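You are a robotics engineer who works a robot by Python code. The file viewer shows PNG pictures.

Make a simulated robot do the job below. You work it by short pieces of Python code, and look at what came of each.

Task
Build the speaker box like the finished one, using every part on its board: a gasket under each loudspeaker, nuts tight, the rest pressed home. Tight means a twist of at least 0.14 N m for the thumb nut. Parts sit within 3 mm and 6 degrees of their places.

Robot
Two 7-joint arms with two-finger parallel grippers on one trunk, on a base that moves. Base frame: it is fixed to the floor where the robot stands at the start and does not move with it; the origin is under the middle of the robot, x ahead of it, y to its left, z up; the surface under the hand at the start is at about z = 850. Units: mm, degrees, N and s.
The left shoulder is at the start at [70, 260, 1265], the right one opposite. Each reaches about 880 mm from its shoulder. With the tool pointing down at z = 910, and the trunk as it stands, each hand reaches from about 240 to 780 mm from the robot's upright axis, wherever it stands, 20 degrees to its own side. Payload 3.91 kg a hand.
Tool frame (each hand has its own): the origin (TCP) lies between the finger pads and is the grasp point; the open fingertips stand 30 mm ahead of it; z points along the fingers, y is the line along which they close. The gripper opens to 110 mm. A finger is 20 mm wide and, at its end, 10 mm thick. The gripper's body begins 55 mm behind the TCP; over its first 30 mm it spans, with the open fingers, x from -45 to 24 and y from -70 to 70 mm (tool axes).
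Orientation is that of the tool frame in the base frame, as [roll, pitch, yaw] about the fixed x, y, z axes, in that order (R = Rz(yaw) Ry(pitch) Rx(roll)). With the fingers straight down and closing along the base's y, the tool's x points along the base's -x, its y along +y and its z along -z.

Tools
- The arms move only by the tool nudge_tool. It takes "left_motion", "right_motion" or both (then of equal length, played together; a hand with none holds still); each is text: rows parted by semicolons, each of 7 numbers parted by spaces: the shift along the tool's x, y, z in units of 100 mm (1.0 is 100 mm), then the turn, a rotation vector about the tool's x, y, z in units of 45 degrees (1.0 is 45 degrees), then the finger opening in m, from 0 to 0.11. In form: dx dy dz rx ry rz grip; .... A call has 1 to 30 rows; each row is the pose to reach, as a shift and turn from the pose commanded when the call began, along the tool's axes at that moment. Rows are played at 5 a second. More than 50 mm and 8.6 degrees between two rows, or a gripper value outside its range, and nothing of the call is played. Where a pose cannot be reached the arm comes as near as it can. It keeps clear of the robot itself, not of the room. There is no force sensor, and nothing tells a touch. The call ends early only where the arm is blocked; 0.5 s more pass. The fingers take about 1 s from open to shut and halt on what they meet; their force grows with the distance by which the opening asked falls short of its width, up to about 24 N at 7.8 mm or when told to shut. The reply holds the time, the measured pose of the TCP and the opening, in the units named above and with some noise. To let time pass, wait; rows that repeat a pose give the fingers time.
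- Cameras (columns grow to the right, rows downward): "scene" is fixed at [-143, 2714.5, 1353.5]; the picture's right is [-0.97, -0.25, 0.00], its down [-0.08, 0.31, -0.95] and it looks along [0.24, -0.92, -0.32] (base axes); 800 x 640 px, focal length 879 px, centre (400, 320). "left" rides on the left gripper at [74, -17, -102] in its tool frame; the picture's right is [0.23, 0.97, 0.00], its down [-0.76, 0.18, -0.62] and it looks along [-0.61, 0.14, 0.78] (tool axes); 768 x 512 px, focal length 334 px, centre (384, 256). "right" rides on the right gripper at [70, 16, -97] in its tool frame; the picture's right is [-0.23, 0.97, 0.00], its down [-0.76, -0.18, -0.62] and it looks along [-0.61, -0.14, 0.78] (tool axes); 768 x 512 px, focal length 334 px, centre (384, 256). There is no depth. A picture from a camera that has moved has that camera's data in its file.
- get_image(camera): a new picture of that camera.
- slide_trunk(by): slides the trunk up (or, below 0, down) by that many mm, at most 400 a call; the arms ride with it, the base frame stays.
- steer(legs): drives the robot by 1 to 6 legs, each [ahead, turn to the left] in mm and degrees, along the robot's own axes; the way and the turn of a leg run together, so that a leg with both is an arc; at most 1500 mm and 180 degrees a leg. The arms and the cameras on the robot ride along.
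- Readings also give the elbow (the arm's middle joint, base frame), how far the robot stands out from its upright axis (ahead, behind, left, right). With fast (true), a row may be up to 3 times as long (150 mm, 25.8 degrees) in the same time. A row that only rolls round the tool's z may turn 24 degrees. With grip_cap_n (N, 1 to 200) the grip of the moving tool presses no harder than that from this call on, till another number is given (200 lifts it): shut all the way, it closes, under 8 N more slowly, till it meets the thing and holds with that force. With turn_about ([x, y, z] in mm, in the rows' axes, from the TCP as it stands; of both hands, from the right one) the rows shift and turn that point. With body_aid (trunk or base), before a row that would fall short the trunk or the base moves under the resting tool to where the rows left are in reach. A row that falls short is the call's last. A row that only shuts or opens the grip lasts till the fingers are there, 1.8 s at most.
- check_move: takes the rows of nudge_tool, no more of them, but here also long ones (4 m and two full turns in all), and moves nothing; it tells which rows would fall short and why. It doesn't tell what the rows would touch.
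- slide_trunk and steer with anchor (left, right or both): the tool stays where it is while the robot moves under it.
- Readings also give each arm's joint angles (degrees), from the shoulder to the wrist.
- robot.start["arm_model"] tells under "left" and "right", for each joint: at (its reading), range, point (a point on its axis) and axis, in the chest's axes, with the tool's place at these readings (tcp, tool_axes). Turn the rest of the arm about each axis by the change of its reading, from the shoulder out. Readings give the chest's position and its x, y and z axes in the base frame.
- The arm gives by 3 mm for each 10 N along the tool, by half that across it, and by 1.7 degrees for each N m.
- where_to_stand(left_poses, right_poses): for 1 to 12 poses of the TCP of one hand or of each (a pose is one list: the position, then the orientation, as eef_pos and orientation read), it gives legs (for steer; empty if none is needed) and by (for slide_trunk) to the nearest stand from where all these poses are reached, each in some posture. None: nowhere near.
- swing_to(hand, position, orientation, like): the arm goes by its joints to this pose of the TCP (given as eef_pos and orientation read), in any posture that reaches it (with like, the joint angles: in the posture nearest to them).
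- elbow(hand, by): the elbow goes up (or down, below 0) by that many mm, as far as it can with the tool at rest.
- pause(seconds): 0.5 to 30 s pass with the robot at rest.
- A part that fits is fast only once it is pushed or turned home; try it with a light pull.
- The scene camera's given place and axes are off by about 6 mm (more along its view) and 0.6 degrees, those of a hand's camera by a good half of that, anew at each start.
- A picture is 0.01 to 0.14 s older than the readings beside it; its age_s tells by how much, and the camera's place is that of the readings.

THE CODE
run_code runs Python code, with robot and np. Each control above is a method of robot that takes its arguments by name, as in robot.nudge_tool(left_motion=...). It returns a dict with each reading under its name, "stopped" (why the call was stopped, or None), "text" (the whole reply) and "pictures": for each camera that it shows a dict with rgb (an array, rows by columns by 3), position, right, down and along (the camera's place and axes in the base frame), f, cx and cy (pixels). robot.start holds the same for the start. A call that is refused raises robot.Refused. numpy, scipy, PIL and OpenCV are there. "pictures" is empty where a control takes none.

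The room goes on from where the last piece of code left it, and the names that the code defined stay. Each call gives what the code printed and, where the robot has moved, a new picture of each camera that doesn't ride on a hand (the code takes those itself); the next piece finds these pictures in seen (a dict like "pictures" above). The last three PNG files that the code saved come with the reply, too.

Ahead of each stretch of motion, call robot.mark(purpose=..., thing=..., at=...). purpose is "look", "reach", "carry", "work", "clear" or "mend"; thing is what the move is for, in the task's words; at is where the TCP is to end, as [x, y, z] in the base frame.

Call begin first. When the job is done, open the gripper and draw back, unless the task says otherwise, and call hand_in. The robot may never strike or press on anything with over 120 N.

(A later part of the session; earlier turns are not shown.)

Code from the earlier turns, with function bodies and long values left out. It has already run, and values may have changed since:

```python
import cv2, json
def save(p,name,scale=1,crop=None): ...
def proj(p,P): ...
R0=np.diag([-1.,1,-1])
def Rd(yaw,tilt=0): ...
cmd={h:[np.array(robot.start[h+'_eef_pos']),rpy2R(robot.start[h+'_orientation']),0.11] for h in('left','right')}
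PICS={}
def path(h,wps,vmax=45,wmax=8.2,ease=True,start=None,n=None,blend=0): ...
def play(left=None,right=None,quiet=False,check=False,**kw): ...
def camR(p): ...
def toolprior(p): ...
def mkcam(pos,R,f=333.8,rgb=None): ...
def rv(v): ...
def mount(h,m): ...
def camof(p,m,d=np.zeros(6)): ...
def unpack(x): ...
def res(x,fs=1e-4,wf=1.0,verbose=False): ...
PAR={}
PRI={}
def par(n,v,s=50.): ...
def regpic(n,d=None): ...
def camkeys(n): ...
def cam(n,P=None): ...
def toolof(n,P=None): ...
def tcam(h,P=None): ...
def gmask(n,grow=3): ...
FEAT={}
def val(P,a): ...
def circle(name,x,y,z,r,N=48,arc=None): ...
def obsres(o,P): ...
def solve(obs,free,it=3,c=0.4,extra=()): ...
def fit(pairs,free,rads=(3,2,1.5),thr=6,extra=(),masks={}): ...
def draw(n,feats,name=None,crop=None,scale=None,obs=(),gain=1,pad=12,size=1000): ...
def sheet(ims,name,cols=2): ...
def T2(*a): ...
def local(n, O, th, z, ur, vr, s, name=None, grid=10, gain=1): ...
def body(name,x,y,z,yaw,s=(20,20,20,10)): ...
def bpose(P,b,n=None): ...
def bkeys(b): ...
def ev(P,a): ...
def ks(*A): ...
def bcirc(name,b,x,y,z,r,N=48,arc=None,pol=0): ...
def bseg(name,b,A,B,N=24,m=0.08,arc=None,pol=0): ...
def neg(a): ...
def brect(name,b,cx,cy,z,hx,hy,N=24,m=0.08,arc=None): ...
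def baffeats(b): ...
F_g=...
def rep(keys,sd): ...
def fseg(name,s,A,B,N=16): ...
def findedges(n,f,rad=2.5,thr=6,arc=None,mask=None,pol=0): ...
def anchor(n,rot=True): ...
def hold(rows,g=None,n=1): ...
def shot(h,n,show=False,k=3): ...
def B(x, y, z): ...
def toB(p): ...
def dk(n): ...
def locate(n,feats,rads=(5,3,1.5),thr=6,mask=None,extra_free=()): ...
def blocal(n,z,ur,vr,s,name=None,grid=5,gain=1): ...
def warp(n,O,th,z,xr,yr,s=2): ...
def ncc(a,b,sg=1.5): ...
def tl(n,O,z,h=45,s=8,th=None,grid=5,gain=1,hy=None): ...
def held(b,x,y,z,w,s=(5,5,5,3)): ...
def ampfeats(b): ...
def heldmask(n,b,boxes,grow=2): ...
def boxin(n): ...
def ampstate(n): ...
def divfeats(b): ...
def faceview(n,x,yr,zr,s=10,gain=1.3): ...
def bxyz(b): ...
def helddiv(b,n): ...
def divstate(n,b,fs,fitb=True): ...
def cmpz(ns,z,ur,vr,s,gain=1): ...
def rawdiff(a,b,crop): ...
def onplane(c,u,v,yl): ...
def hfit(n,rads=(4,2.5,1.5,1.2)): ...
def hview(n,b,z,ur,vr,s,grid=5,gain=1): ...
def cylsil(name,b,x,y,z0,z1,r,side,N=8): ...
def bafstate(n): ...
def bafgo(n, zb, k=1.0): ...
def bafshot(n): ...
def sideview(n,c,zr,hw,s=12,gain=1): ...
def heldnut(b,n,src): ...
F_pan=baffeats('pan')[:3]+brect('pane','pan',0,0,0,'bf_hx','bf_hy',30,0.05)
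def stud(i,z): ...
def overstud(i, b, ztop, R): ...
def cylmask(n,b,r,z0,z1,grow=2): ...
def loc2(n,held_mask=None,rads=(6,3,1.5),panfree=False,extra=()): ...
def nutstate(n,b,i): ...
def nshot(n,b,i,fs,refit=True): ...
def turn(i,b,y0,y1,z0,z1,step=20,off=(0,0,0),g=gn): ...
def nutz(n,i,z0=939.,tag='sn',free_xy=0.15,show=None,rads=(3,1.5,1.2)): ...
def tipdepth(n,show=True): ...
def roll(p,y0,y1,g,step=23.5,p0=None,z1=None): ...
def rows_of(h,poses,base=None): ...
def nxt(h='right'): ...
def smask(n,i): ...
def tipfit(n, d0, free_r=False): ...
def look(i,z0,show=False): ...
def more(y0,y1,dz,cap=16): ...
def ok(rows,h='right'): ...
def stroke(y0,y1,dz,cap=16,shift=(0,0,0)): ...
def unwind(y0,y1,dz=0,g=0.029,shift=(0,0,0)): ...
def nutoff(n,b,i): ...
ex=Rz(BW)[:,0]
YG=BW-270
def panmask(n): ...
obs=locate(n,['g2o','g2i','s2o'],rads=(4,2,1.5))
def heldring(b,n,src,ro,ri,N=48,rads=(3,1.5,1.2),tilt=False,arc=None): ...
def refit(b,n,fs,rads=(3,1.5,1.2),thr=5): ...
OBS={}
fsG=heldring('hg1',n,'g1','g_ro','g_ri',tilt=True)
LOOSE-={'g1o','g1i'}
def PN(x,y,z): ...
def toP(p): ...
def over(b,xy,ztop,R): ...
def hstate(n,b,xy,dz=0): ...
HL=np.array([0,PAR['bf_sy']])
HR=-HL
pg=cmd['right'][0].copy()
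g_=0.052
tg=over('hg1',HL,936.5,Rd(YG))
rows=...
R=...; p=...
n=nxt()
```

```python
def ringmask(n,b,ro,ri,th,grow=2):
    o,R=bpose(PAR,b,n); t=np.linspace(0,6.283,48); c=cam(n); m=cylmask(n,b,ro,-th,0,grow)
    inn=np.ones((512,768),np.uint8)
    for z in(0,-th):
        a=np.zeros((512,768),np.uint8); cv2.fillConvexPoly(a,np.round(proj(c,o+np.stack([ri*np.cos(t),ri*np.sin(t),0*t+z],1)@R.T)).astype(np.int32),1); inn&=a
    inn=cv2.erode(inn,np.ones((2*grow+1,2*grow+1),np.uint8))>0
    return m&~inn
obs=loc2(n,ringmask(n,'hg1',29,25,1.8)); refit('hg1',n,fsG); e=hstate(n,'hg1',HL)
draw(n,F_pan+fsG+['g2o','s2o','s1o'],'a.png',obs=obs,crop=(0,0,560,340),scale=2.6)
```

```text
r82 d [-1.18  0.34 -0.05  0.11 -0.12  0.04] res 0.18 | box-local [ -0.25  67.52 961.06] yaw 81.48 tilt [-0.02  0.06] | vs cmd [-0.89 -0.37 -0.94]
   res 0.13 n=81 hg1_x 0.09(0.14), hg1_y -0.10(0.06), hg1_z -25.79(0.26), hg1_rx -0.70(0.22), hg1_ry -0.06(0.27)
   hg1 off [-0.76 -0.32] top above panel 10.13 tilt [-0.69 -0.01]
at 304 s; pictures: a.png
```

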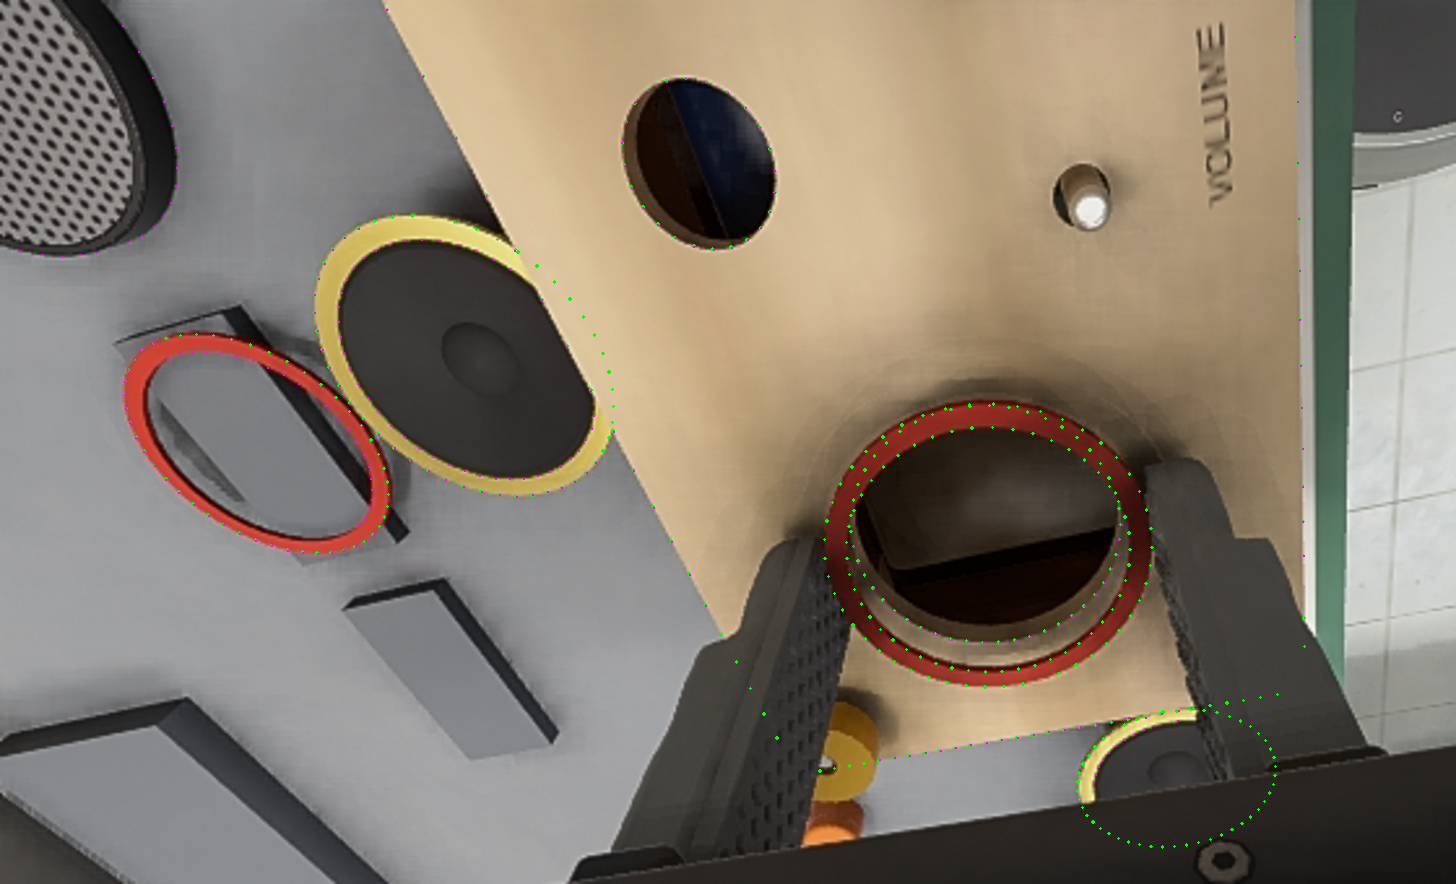

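```python
anchor(n)
p=cmd['right'][0]+np.r_[-e,0]; p[2]=956.8
r=play(right=path('right',[(p,Rd(YG),g_)],n=2))
n=nxt(); shot('right',n); obs=loc2(n,ringmask(n,'hg1',29,25,1.8)); refit('hg1',n,fsG); e=hstate(n,'hg1',HL)
if np.linalg.norm(e)<0.6:
    robot.mark(purpose='clear',thing='gasket (left)',at=p.tolist())
    r=play(right=[(p,Rd(YG),0.065)])
    n=nxt(); shot('right',n,show=True)
```

```text
anchor right [-0.89 -0.37 -0.94] [ 0.06  0.02 -0.07]
right t 304.5 pos [456.1  81.6 957. ] err [2.1 0.1 0.2] rot err [-0.08  0.11 -0.05] yaw 81.5 grip 57.5 q [98.2, -4.4, -110.1, 113.3, -67.6, -0.3, 136.6]
r83 d [-1.32  0.17 -0.24  0.13 -0.15 -0.02] res 0.24 | box-local [  1.09  68.46 956.91] yaw 81.49 tilt [0.01 0.06] | vs cmd [0.67 0.53 0.11]
   res 0.10 n=77 hg1_x 0.12(0.14), hg1_y -0.12(0.05), hg1_z -25.85(0.27), hg1_rx -0.64(0.21), hg1_ry -0.10(0.28)
   hg1 off [0.62 0.65] top above panel 5.93 tilt [-0.66 -0.06]
at 305 s; pictures: scene
```

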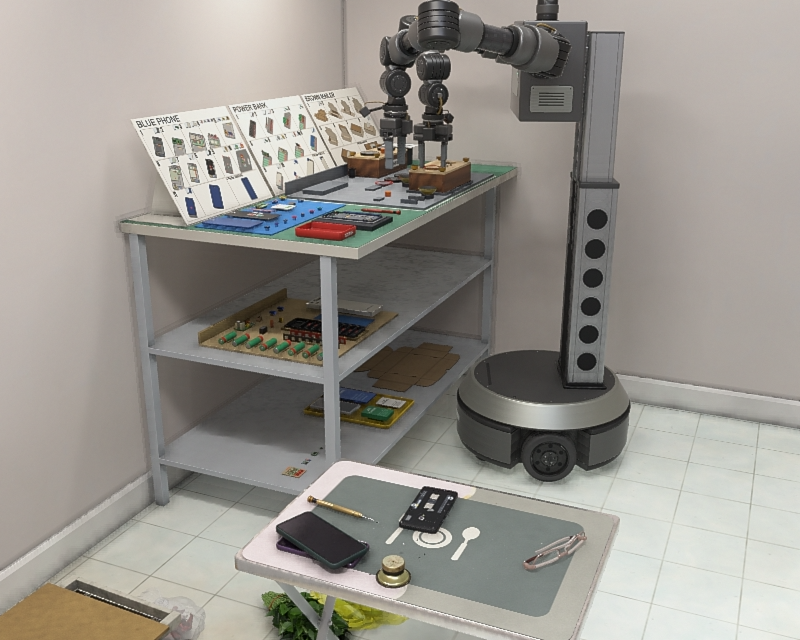

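```python
p=cmd['right'][0]+np.r_[-0.8*e,-0.2]
r=play(right=[(p,Rd(YG),g_),(p,Rd(YG),g_),(p,Rd(YG),0.063)])
n=nxt(); shot('right',n,show=True)
def placed(b,n,xy,z,ro,ri,rads=(4,2,1.2),tilt=True,mask=None,zs=1.0,arc=None):
    s=PN(xy[0],xy[1],z); body(b,*s,0,s=(3,3,zs,1))
    for k,v,ss in zip('xyz',s,(3,3,zs)): PAR[b+'_'+k]=v; PRI[b+'_'+k]=(v,ss)
    if tilt: 
        for k in('_rx','_ry'): par(b+k,0,2); PAR[b+k]=0
    fs=[bcirc(b+'o',b,0,0,0,ro,64,arc)]+([bcirc(b+'i',b,0,0,0,ri,64)] if ri else [])
    keys=[k for k in bkeys(b) if not k.endswith('_w')]
    ns=[n] if isinstance(n,str) else n
    o4,sd=fit([(n_,f) for n_ in ns for f in fs],keys,rads=rads,thr=5,masks={n_:mask for n_ in ns}); OBS[ns[0]]=o4
    print('   %s res %.2f n=%d off'%(b,np.median(np.abs(np.concatenate([o['r'] for o in o4]))),sum(len(o['r']) for o in o4)),np.round(toP(bxyz(b))-np.r_[xy,0],2),'sd',np.round([sd[k] for k in keys],2),'tilt',[round(PAR.get(b+k,0),2) for k in('_rx','_ry')]); return fs
def discmask(n,xy,r,z0,z1):
    body('tmp',*PN(xy[0],xy[1],z1),0)
    for k,v in zip('xyz',PN(xy[0],xy[1],z1)): PAR['tmp_'+k]=v
    return cylmask(n,'tmp',r,z0-z1,0)
obs=loc2(n,discmask(n,HL,31,925,928)); fs=placed('pg1',n,HL,926.8,'g_ro','g_ri')
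draw(n,fs,'a.png',obs=OBS[n],size=900,pad=20,gain=1.3)
```

```text
right t 305.6 pos [453.5  80.9 956.2] err [ 0.1 -0.2 -0.4] rot err [-0.08  0.11 -0.05] yaw 81.5 grip 63.7 q [98.2, -4.4, -110.1, 113.4, -67.7, -0.3, 136.8]
r84 d [-0.67  0.16 -0.14  0.08 -0.09  0.02] res 0.21 | box-local [  0.31  67.68 956.67] yaw 81.49 tilt [-0.06  0.02] | vs cmd [0.34 0.31 0.07]
   pg1 res 0.18 n=128 off [-0.13 -0.28  1.77] sd [0.06 0.09 0.19 0.23 0.2 ] tilt [np.float64(0.06), np.float64(-0.14)]
at 306 s; pictures: scene, r84.png, a.png
```

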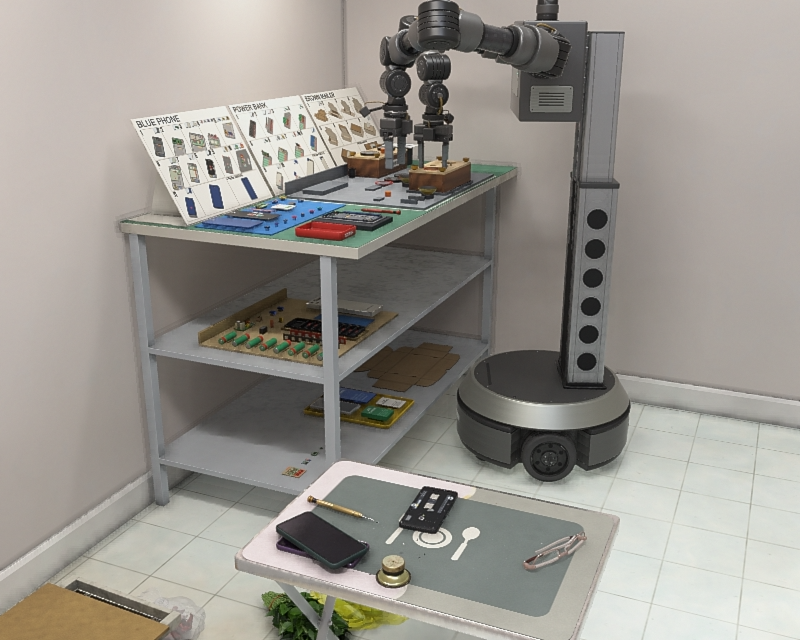

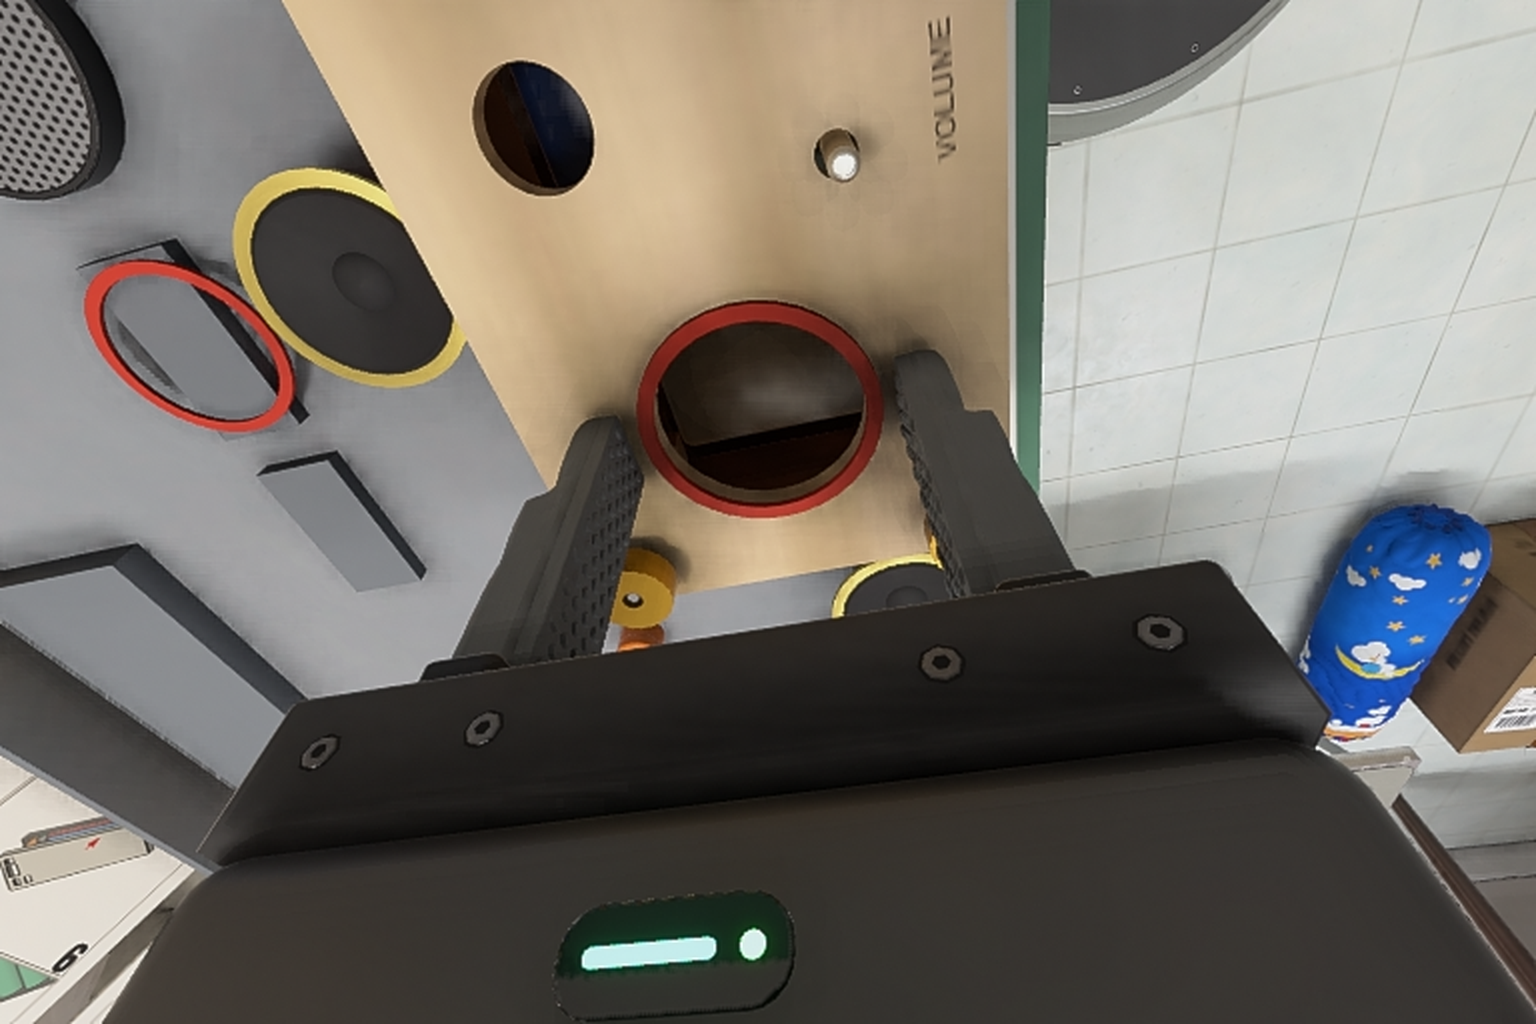

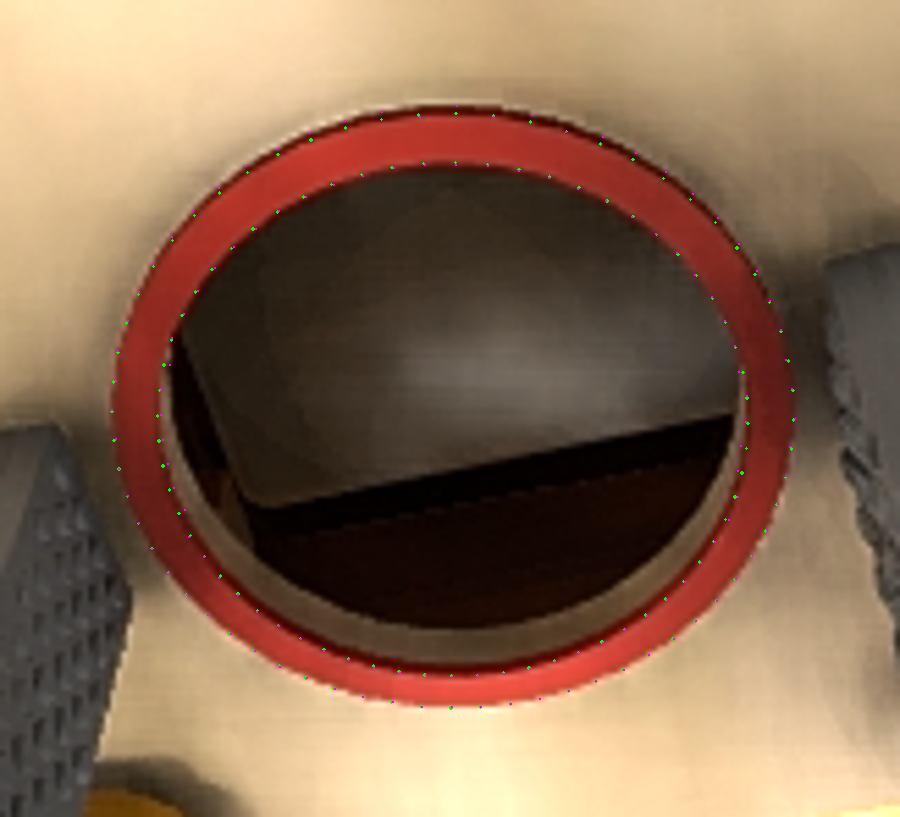

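```python
anchor(n)
p0=cmd['right'][0].copy(); hv=bxyz('g2').copy(); hv[2]=924; hv+=ex*0.5
rows=path('right',[(p0+[0,0,22],Rd(YG),0.065),(p0+(hv-p0)*[0.55,0.55,0]+[0,0,20],Rd(YG),0.065),(hv+[-6,1,24],Rd(YG),0.065),(hv,Rd(YG),0.065)],vmax=28,blend=0.7)
for p,R,g in rows: print(np.round(toB(p),0),end='; ')
ok(rows)
robot.mark(purpose='reach',thing='gasket (right)',at=(bxyz('g2')+[0,0,27.5]).tolist())
r=play(right=rows)
n=nxt(); shot('right',n,show=True); obs=loc2(n); p,R=toolof(n); print('g2 in hand',(R@R0).T@(bxyz('g2')-p))
```

```text
anchor right [0.34 0.31 0.07] [ 0.02  0.06 -0.06]
[  1.  68. 969.]; [ 18.  65. 978.]; [ 44.  60. 978.]; [ 71.  56. 977.]; [ 97.  51. 975.]; [122.  47. 968.]; [146.  42. 959.]; [168.  39. 947.]; [178.  37. 933.]; [180.  37. 924.]; right t 308.0 pos [627.9  26.1 923.1] err [ 1.   1.1 -0.9] rot err [-0.08  0.11 -0.05] yaw 81.5 grip 65.4 q [95.6, 7.2, -119.1, 88.1, -61.8, 6.7, 101.6]
r85 d [-1.56 -0.41  0.7  -0.01  0.08  0.02] res 0.09 | box-local [179.92  38.06 924.11] yaw 81.52 tilt [-0.21 -0.16] | vs cmd [0.19 0.73 0.11]
g2 in hand [ -0.55392524   0.39607281 -58.35526833]
at 308 s; pictures: scene, r85.png
```

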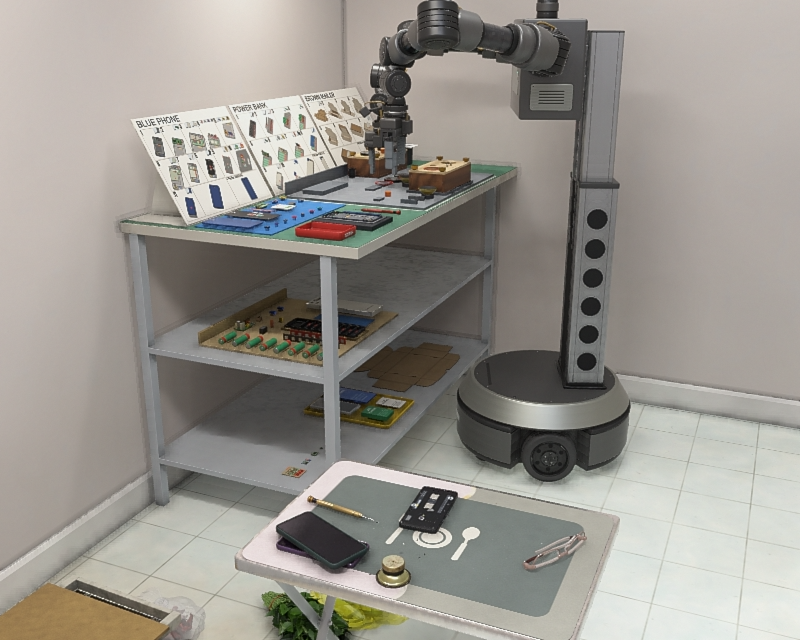

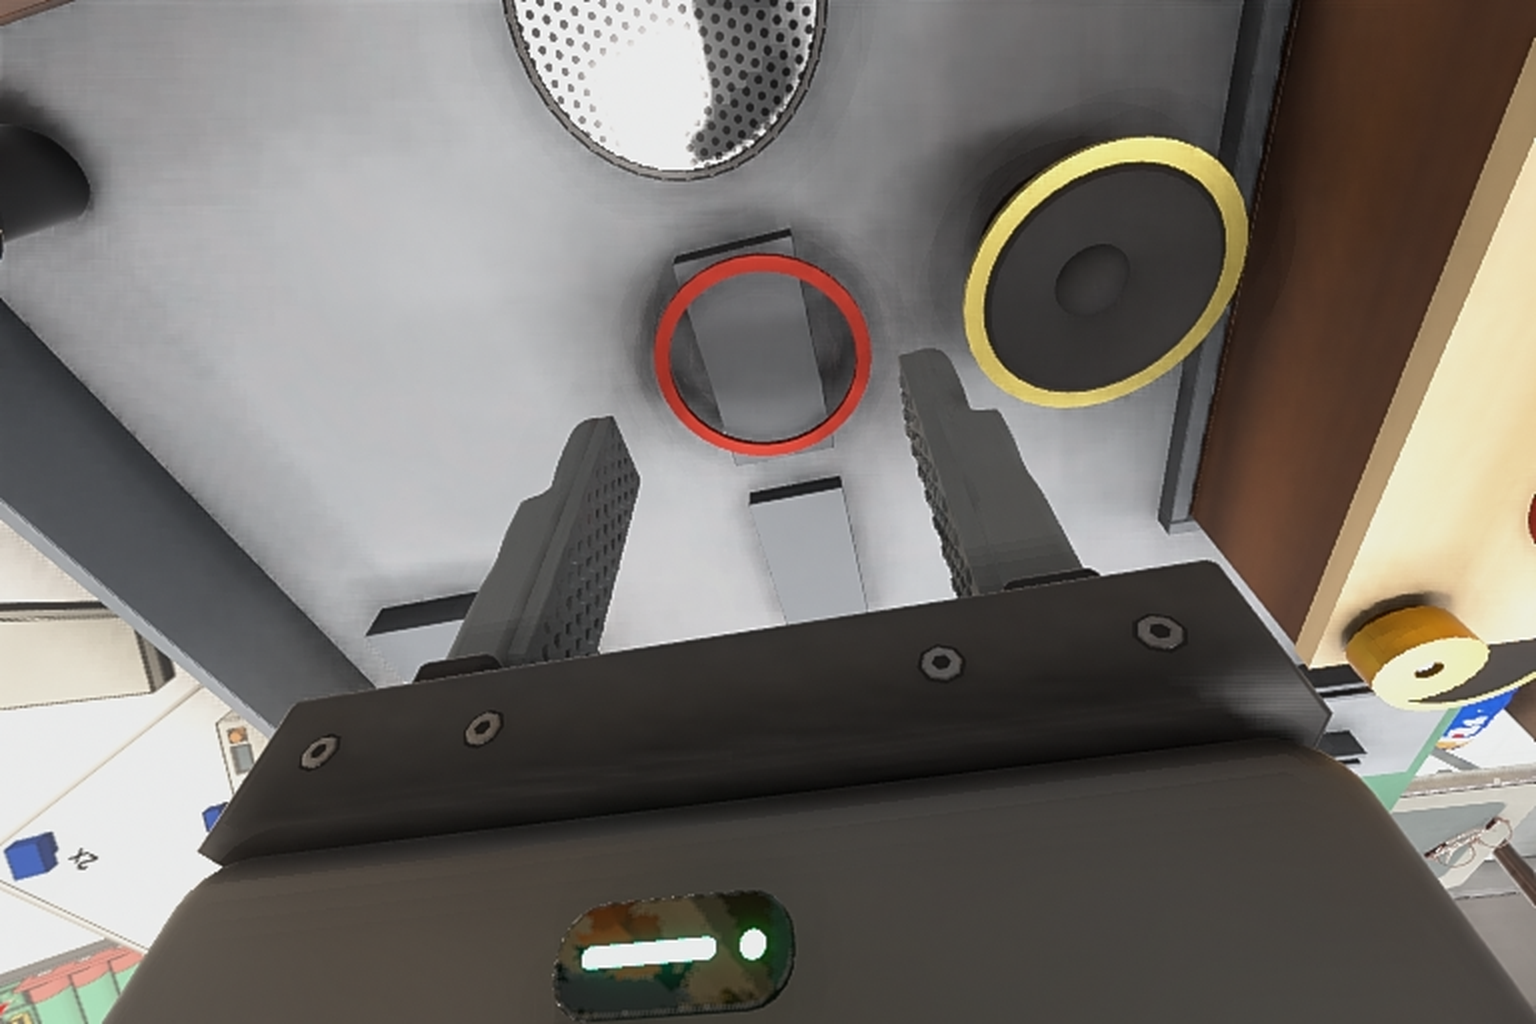

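```python
anchor(n)
pg=bxyz('g2')+[0,0,27.8]
r=play(right=path('right',[(pg,Rd(YG),0.065)],vmax=16))
n=nxt(); shot('right',n); obs=loc2(n); p,R=toolof(n); v=(R@R0).T@(bxyz('g2')-p); print('g2 in hand',v)
anchor(n); pg=bxyz('g2')+[0,0,27.8]
if abs(v[2]+27.6)<1.0 and np.linalg.norm(v[:2])<1.2: pg=cmd['right'][0].copy(); rows=[(pg,cmd['right'][1],g_)]
else: rows=[(pg,Rd(YG),0.062),(pg,Rd(YG),g_)]
r=play(right=rows,grip_cap_n=9)
LOOSE-={'g2o','g2i'}
n=nxt(); shot('right',n); obs=loc2(n); fsG=heldring('hg2',n,'g2','g_ro','g_ri',tilt=True)
draw(n,fsG,'a.png',obs=OBS[n],size=900,pad=25)
```

```text
anchor right [0.19 0.73 0.11] [-0.16  0.21 -0.03]
right t 309.1 pos [627.9  26.3 891.5] err [ 1.5  1.2 -2.1] rot err [-0.13 -0.18  0.05] yaw 81.6 grip 65.4 q [92.1, 6.5, -120.3, 85.4, -60.1, 4.2, 99.9]
r86 d [ 0.05 -0.54  0.65 -0.03  0.04 -0.01] res 0.10 | box-local [180.99  37.9  892.66] yaw 81.60 tilt [ 0.23 -0.08] | vs cmd [ 1.71  0.33 -0.9 ]
g2 in hand [ -0.55479663   1.76088108 -26.89369407]
anchor right [ 1.71  0.33 -0.9 ] [-0.08 -0.23  0.05]
right t 310.6 pos [625.8  25.5 892.4] err [-0.6  0.4 -1.2] rot err [-0.   -0.    0.15] yaw 81.7 grip 57.5 q [92.1, 6.8, -120.0, 85.9, -60.3, 4.3, 100.1]
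r87 d [-0.39 -0.63  0.34 -0.06 -0.02  0.01] res 0.11 | box-local [179.08  36.73 893.7 ] yaw 81.62 tilt [-0.04  0.01] | vs cmd [-0.35 -0.55  0.14]
prior [  0.59  -0.29 -27.94]
   res 0.09 n=84 hg2_x 0.94(0.12), hg2_y -0.07(0.05), hg2_z -27.60(0.22), hg2_rx -0.16(0.19), hg2_ry 0.14(0.24)
at 311 s; pictures: scene, a.png
```

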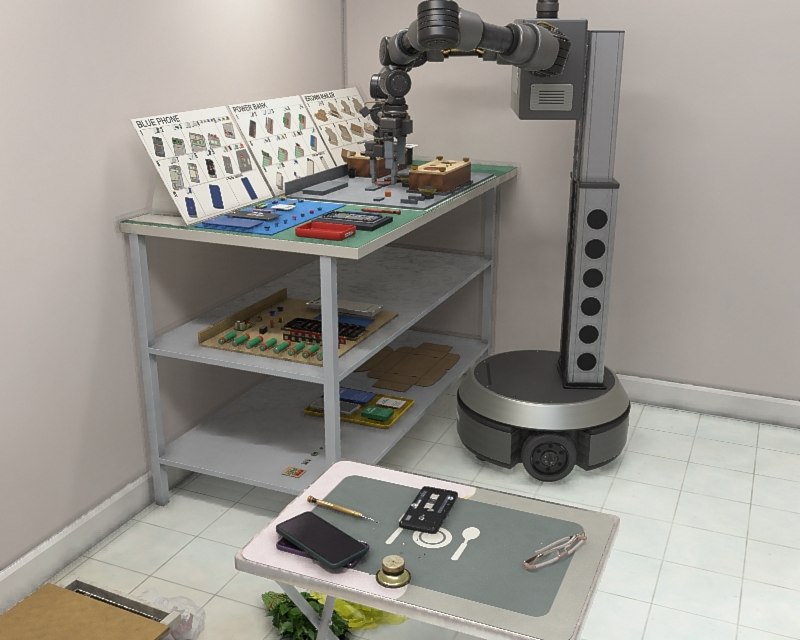

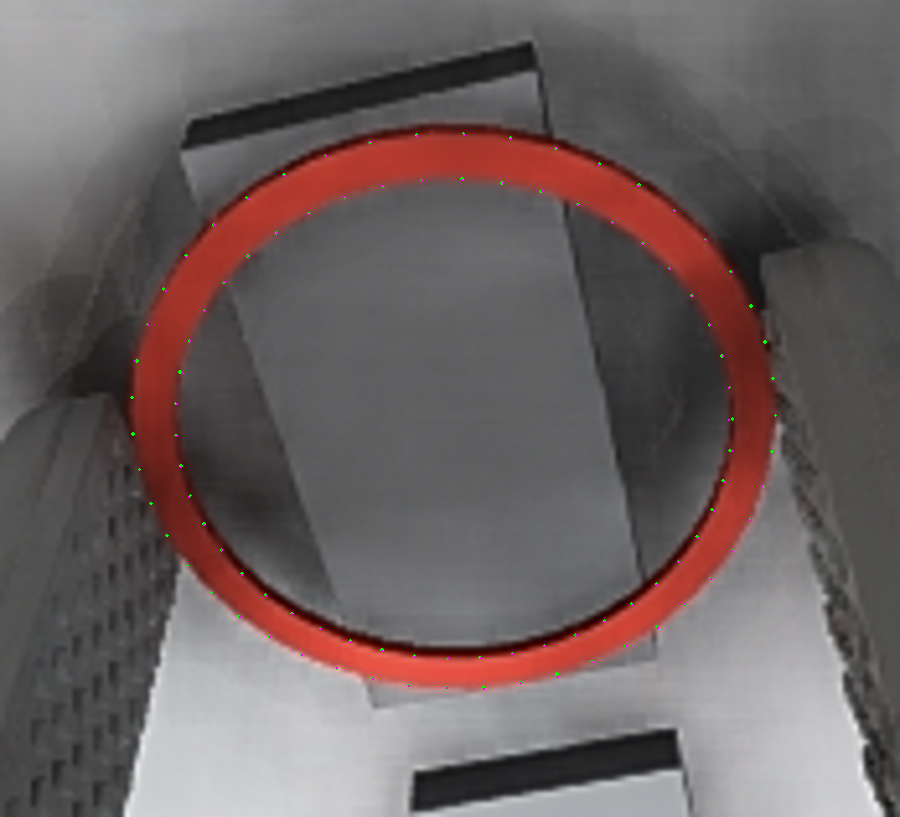

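```python
pg=cmd['right'][0].copy()
tg=over('hg2',HR,933.5,Rd(YG))
rows=path('right',[(pg+[0,0,48],Rd(YG),g_),(pg+(tg-pg)*[0.22,0.22,0]+[0,0,88],Rd(YG),g_),(tg+[12,5,22],Rd(YG),g_),(tg,Rd(YG),g_)],vmax=26,blend=0.7)
for p,R,g in rows: print(np.round(toB(p),0),end='; ')
ok(rows)
robot.mark(purpose='carry',thing='gasket (right)',at=(tg-[0,0,4]).tolist())
r=play(right=rows)
n=nxt(); shot('right',n,show=True); obs=loc2(n,ringmask(n,'hg2',29,25,1.8)|discmask(n,HL,31,925,928)); refit('hg2',n,fsG); e=hstate(n,'hg2',HR)
```

```text
[179.  37. 906.]; [179.  37. 930.]; [170.  32. 950.]; [155.  23. 967.]; [137.  13. 979.]; [117.   1. 982.]; [ 96. -12. 982.]; [ 75. -24. 982.]; [ 54. -37. 983.]; [ 32. -50. 983.]; [ 13. -61. 979.]; [  4. -67. 969.]; [ -0. -69. 961.]; right t 313.8 pos [432.9 -54.  961.2] err [-0.4 -0.4  0.1] rot err [0.24 0.27 0.35] yaw 81.9 grip 57.5 q [99.2, 11.0, -114.6, 138.7, -67.5, -10.6, 143.7]
r88 d [-0.61  0.16  0.14  0.06 -0.19 -0.08] res 0.13 | box-local [ -0.47 -69.77 961.62] yaw 81.82 tilt [-0.05  0.24] | vs cmd [-0.54 -0.84  0.52]
   res 0.14 n=84 hg2_x 0.96(0.13), hg2_y -0.09(0.05), hg2_z -27.71(0.25), hg2_rx -0.24(0.22), hg2_ry -0.02(0.26)
   hg2 off [-0.44 -0.78] top above panel 8.78 tilt [-0.19 -0.23]
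at 314 s; pictures: scene, r88.png
```

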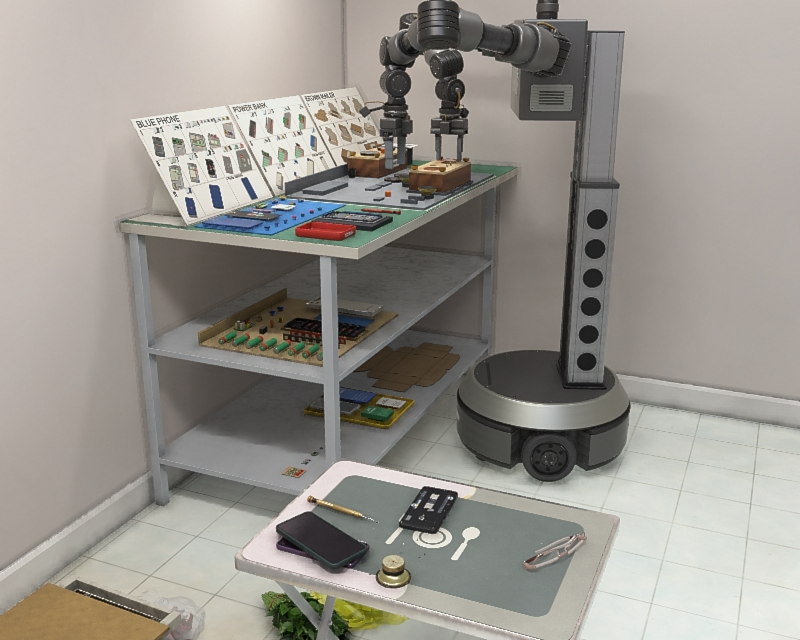

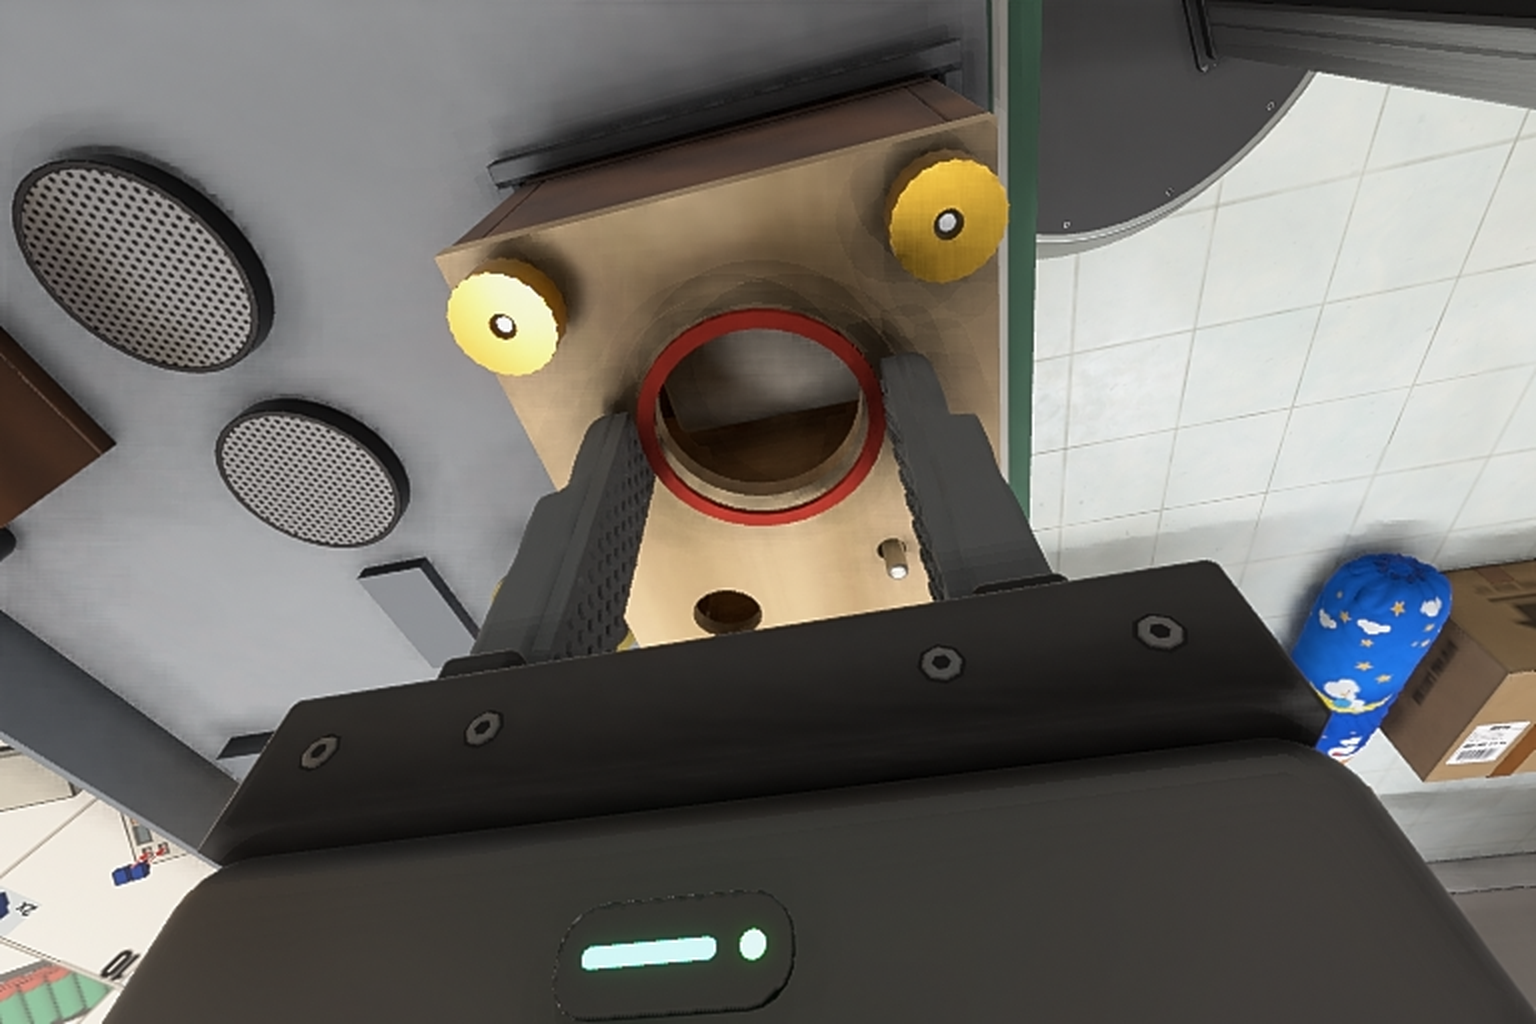

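```python
anchor(n); Rg=cmd['right'][1].copy()
p=cmd['right'][0]+np.r_[-0.8*e,0]; p[2]=956.8
r=play(right=path('right',[(p,Rg,g_)],n=2))
n=nxt(); shot('right',n); obs=loc2(n,ringmask(n,'hg2',29,25,1.8)); refit('hg2',n,fsG); e=hstate(n,'hg2',HR)
if np.linalg.norm(e)<1.5:
    p=cmd['right'][0]+(np.r_[-0.8*e,0] if np.linalg.norm(e)>0.5 else 0)
    rows=([(p,Rg,g_)]*2 if np.linalg.norm(e)>0.5 else [])+[(p,Rg,0.063)]
    r=play(right=rows)
    n=nxt(); shot('right',n); obs=loc2(n,discmask(n,HR,31,925,928)); fs=placed('pg2',n,HR,926.8,'g_ro','g_ri')
    draw(n,fs,'a.png',obs=OBS[n],size=900,pad=20,gain=1.3)
```

```text
anchor right [-0.54 -0.84  0.52] [0.24 0.05 0.27]
right t 314.6 pos [435.2 -53.2 956.1] err [ 2.   0.7 -0.7] rot err [-0.    0.22  0.08] yaw 81.9 grip 57.5 q [98.4, 10.9, -115.0, 138.1, -67.6, -11.3, 143.2]
r89 d [-1.72  0.93 -0.9  -0.23 -0.18 -0.32] res 0.17 | box-local [  0.06 -67.96 955.81] yaw 81.60 tilt [-0.05 -0.01] | vs cmd [ 0.34  1.15 -0.99]
   res 0.13 n=82 hg2_x 0.99(0.14), hg2_y -0.06(0.05), hg2_z -27.72(0.27), hg2_rx -0.32(0.21), hg2_ry 0.06(0.27)
   hg2 off [0.07 0.94] top above panel 2.94 tilt [-0.27  0.11]
right t 315.8 pos [434.2 -55.1 956.4] err [ 1.2 -0.5 -0.4] rot err [-0.1   0.24  0.08] yaw 81.9 grip 63.5 q [98.3, 11.2, -115.1, 138.1, -67.6, -11.5, 142.9]
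r90 d [-0.59  1.12 -0.37 -0.15 -0.16 -0.23] res 0.11 | box-local [  0.84 -69.77 955.66] yaw 81.65 tilt [-0.06  0.03] | vs cmd [ 1.02 -0.03 -1.14]
   pg2 res 0.13 n=62 off [0.47 0.47 0.49] sd [0.1  0.15 0.29 0.37 0.32] tilt [np.float64(-0.24), np.float64(-0.71)]
at 316 s; pictures: scene, a.png
```

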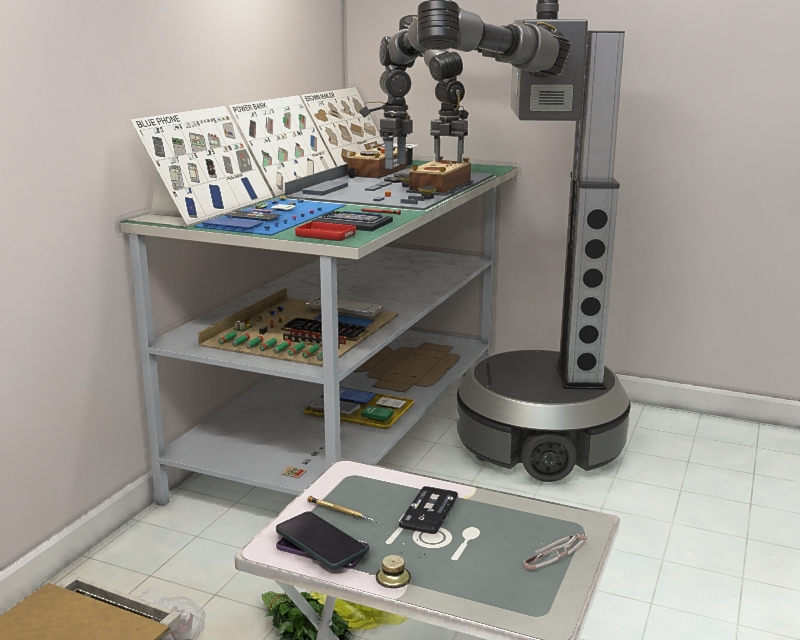

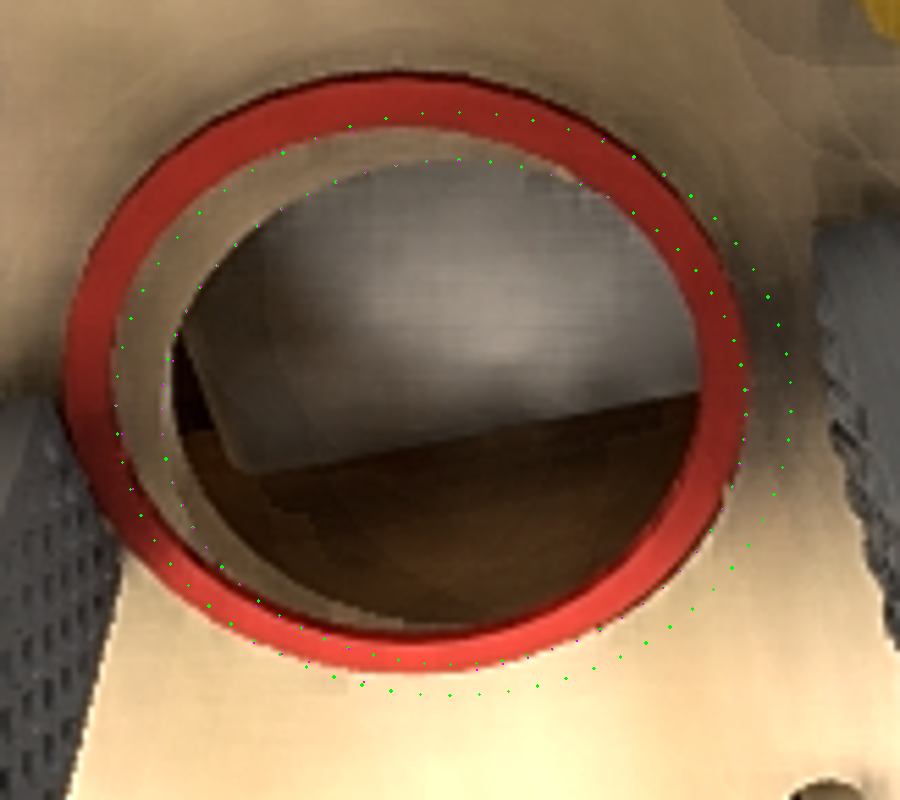

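```python
save(PICS[n],'b.png',2)
fs=placed('pg2',n,HR+[4.3,-3.5],926.8,'g_ro','g_ri',zs=3)
print(toP(bxyz('pg2'))-np.r_[HR,0]); p,R=toolof(n); print('in hand',(R@R0).T@(bxyz('pg2')-p))
draw(n,fs,'a.png',obs=OBS[n],size=1100,pad=30,gain=1.5)
```

```text
pg2 res 0.18 n=120 off [-0.57  0.05  1.48] sd [0.06 0.12 0.24 0.25 0.21] tilt [np.float64(-0.23), np.float64(0.31)]
[ 3.7338032  -3.44521892  1.4754435 ]
in hand [ -1.62471641  -2.92553725 -29.04523771]
at 316 s; pictures: b.png, a.png
```

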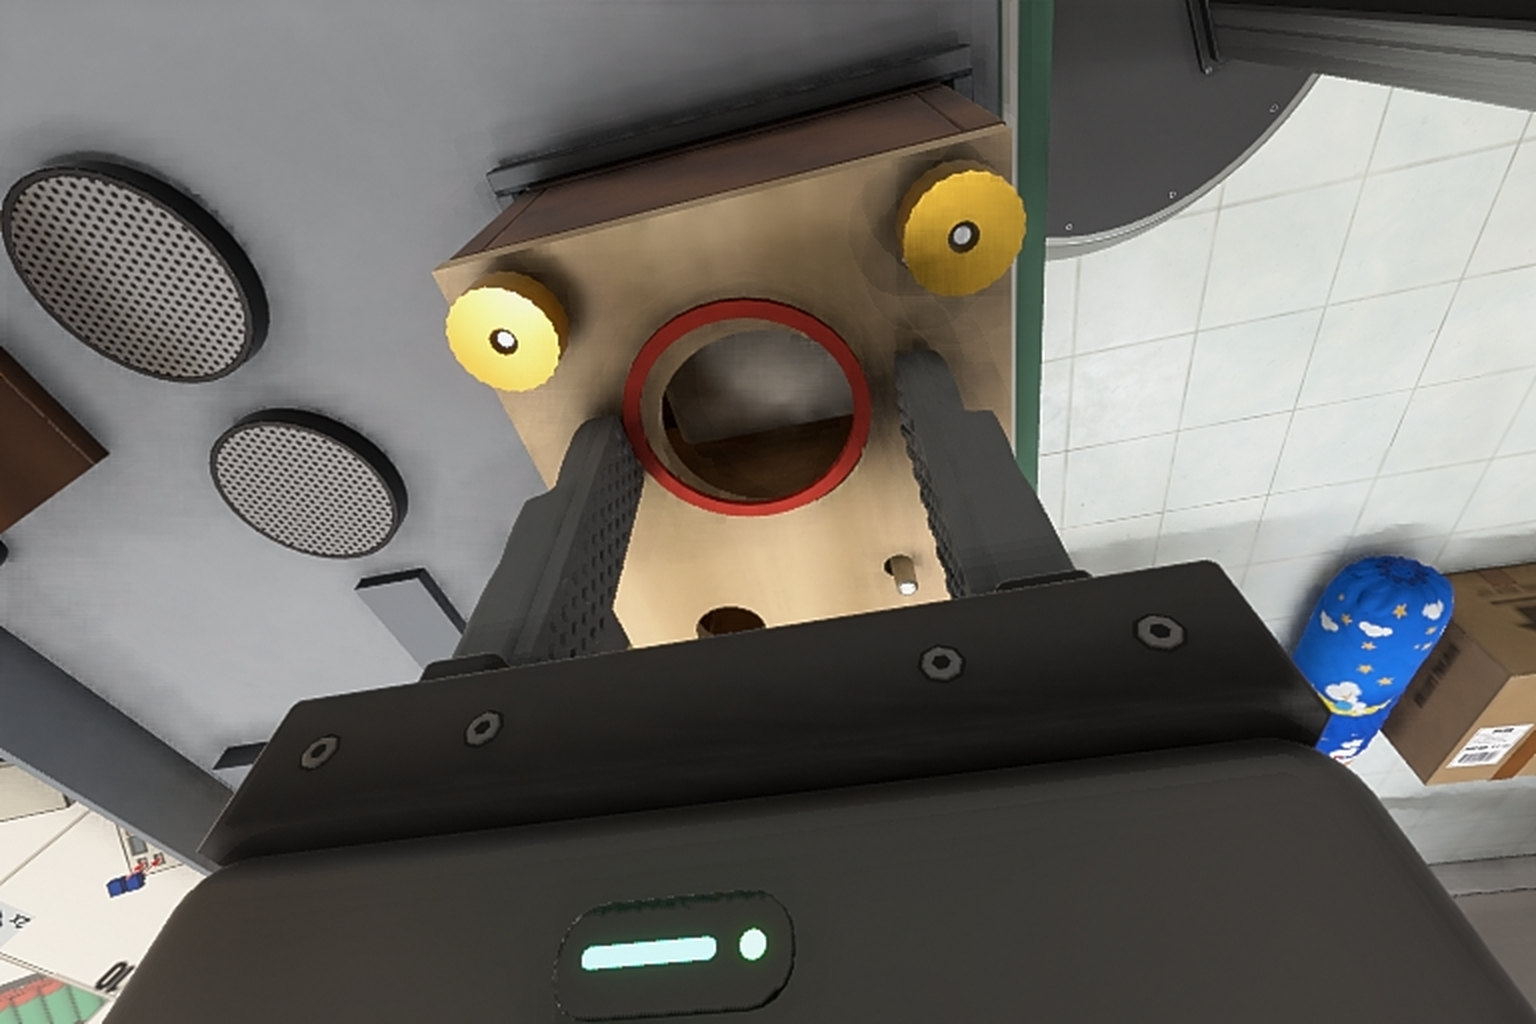

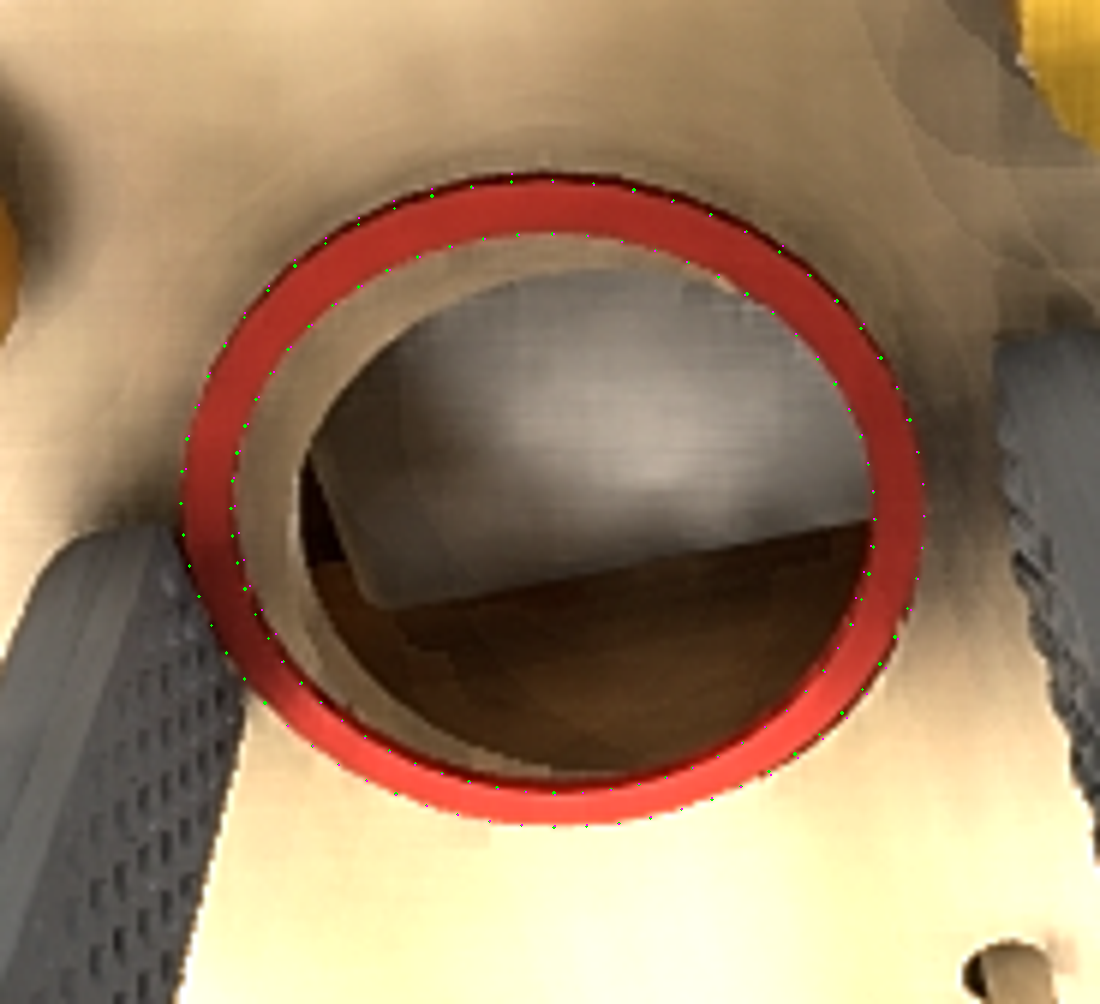

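```python
p=cmd['right'][0].copy()
robot.mark(purpose='mend',thing='gasket (right)',at=(p+[0,3,0]).tolist())
r=play(right=[(p,Rg,0.052)],grip_cap_n=2.5)
n=nxt(); shot('right',n); obs=loc2(n,discmask(n,HR+[1,-3],32,925,928)); fs=placed('pg2',n,HR+[0.8,-3.4],926.7,'g_ro','g_ri',zs=2)
e=(bxyz('pg2')-PN(*HR,0))[:2]; print(toP(bxyz('pg2'))-np.r_[HR,0],e)
draw(n,fs,'a.png',obs=OBS[n],size=900,pad=30,gain=1.5)
```

```text
right t 317.1 pos [433.8 -54.9 956.2] err [ 0.8 -0.3 -0.6] rot err [-0.11  0.14  0.08] yaw 81.9 grip 56.9 q [98.3, 11.1, -115.1, 138.2, -67.7, -11.5, 143.1]
r91 d [-0.48  1.07 -0.64 -0.16 -0.15 -0.26] res 0.12 | box-local [  0.55 -69.64 955.29] yaw 81.60 tilt [-0.01  0.01] | vs cmd [ 0.75  0.15 -1.51]
   pg2 res 0.16 n=110 off [-0.15 -1.31  1.79] sd [0.07 0.13 0.26 0.27 0.22] tilt [np.float64(-0.36), np.float64(-0.96)]
[ 0.65378324 -4.7102776   1.78614399] [-0.06567656 -4.75497993]
at 317 s; pictures: scene, a.png
```

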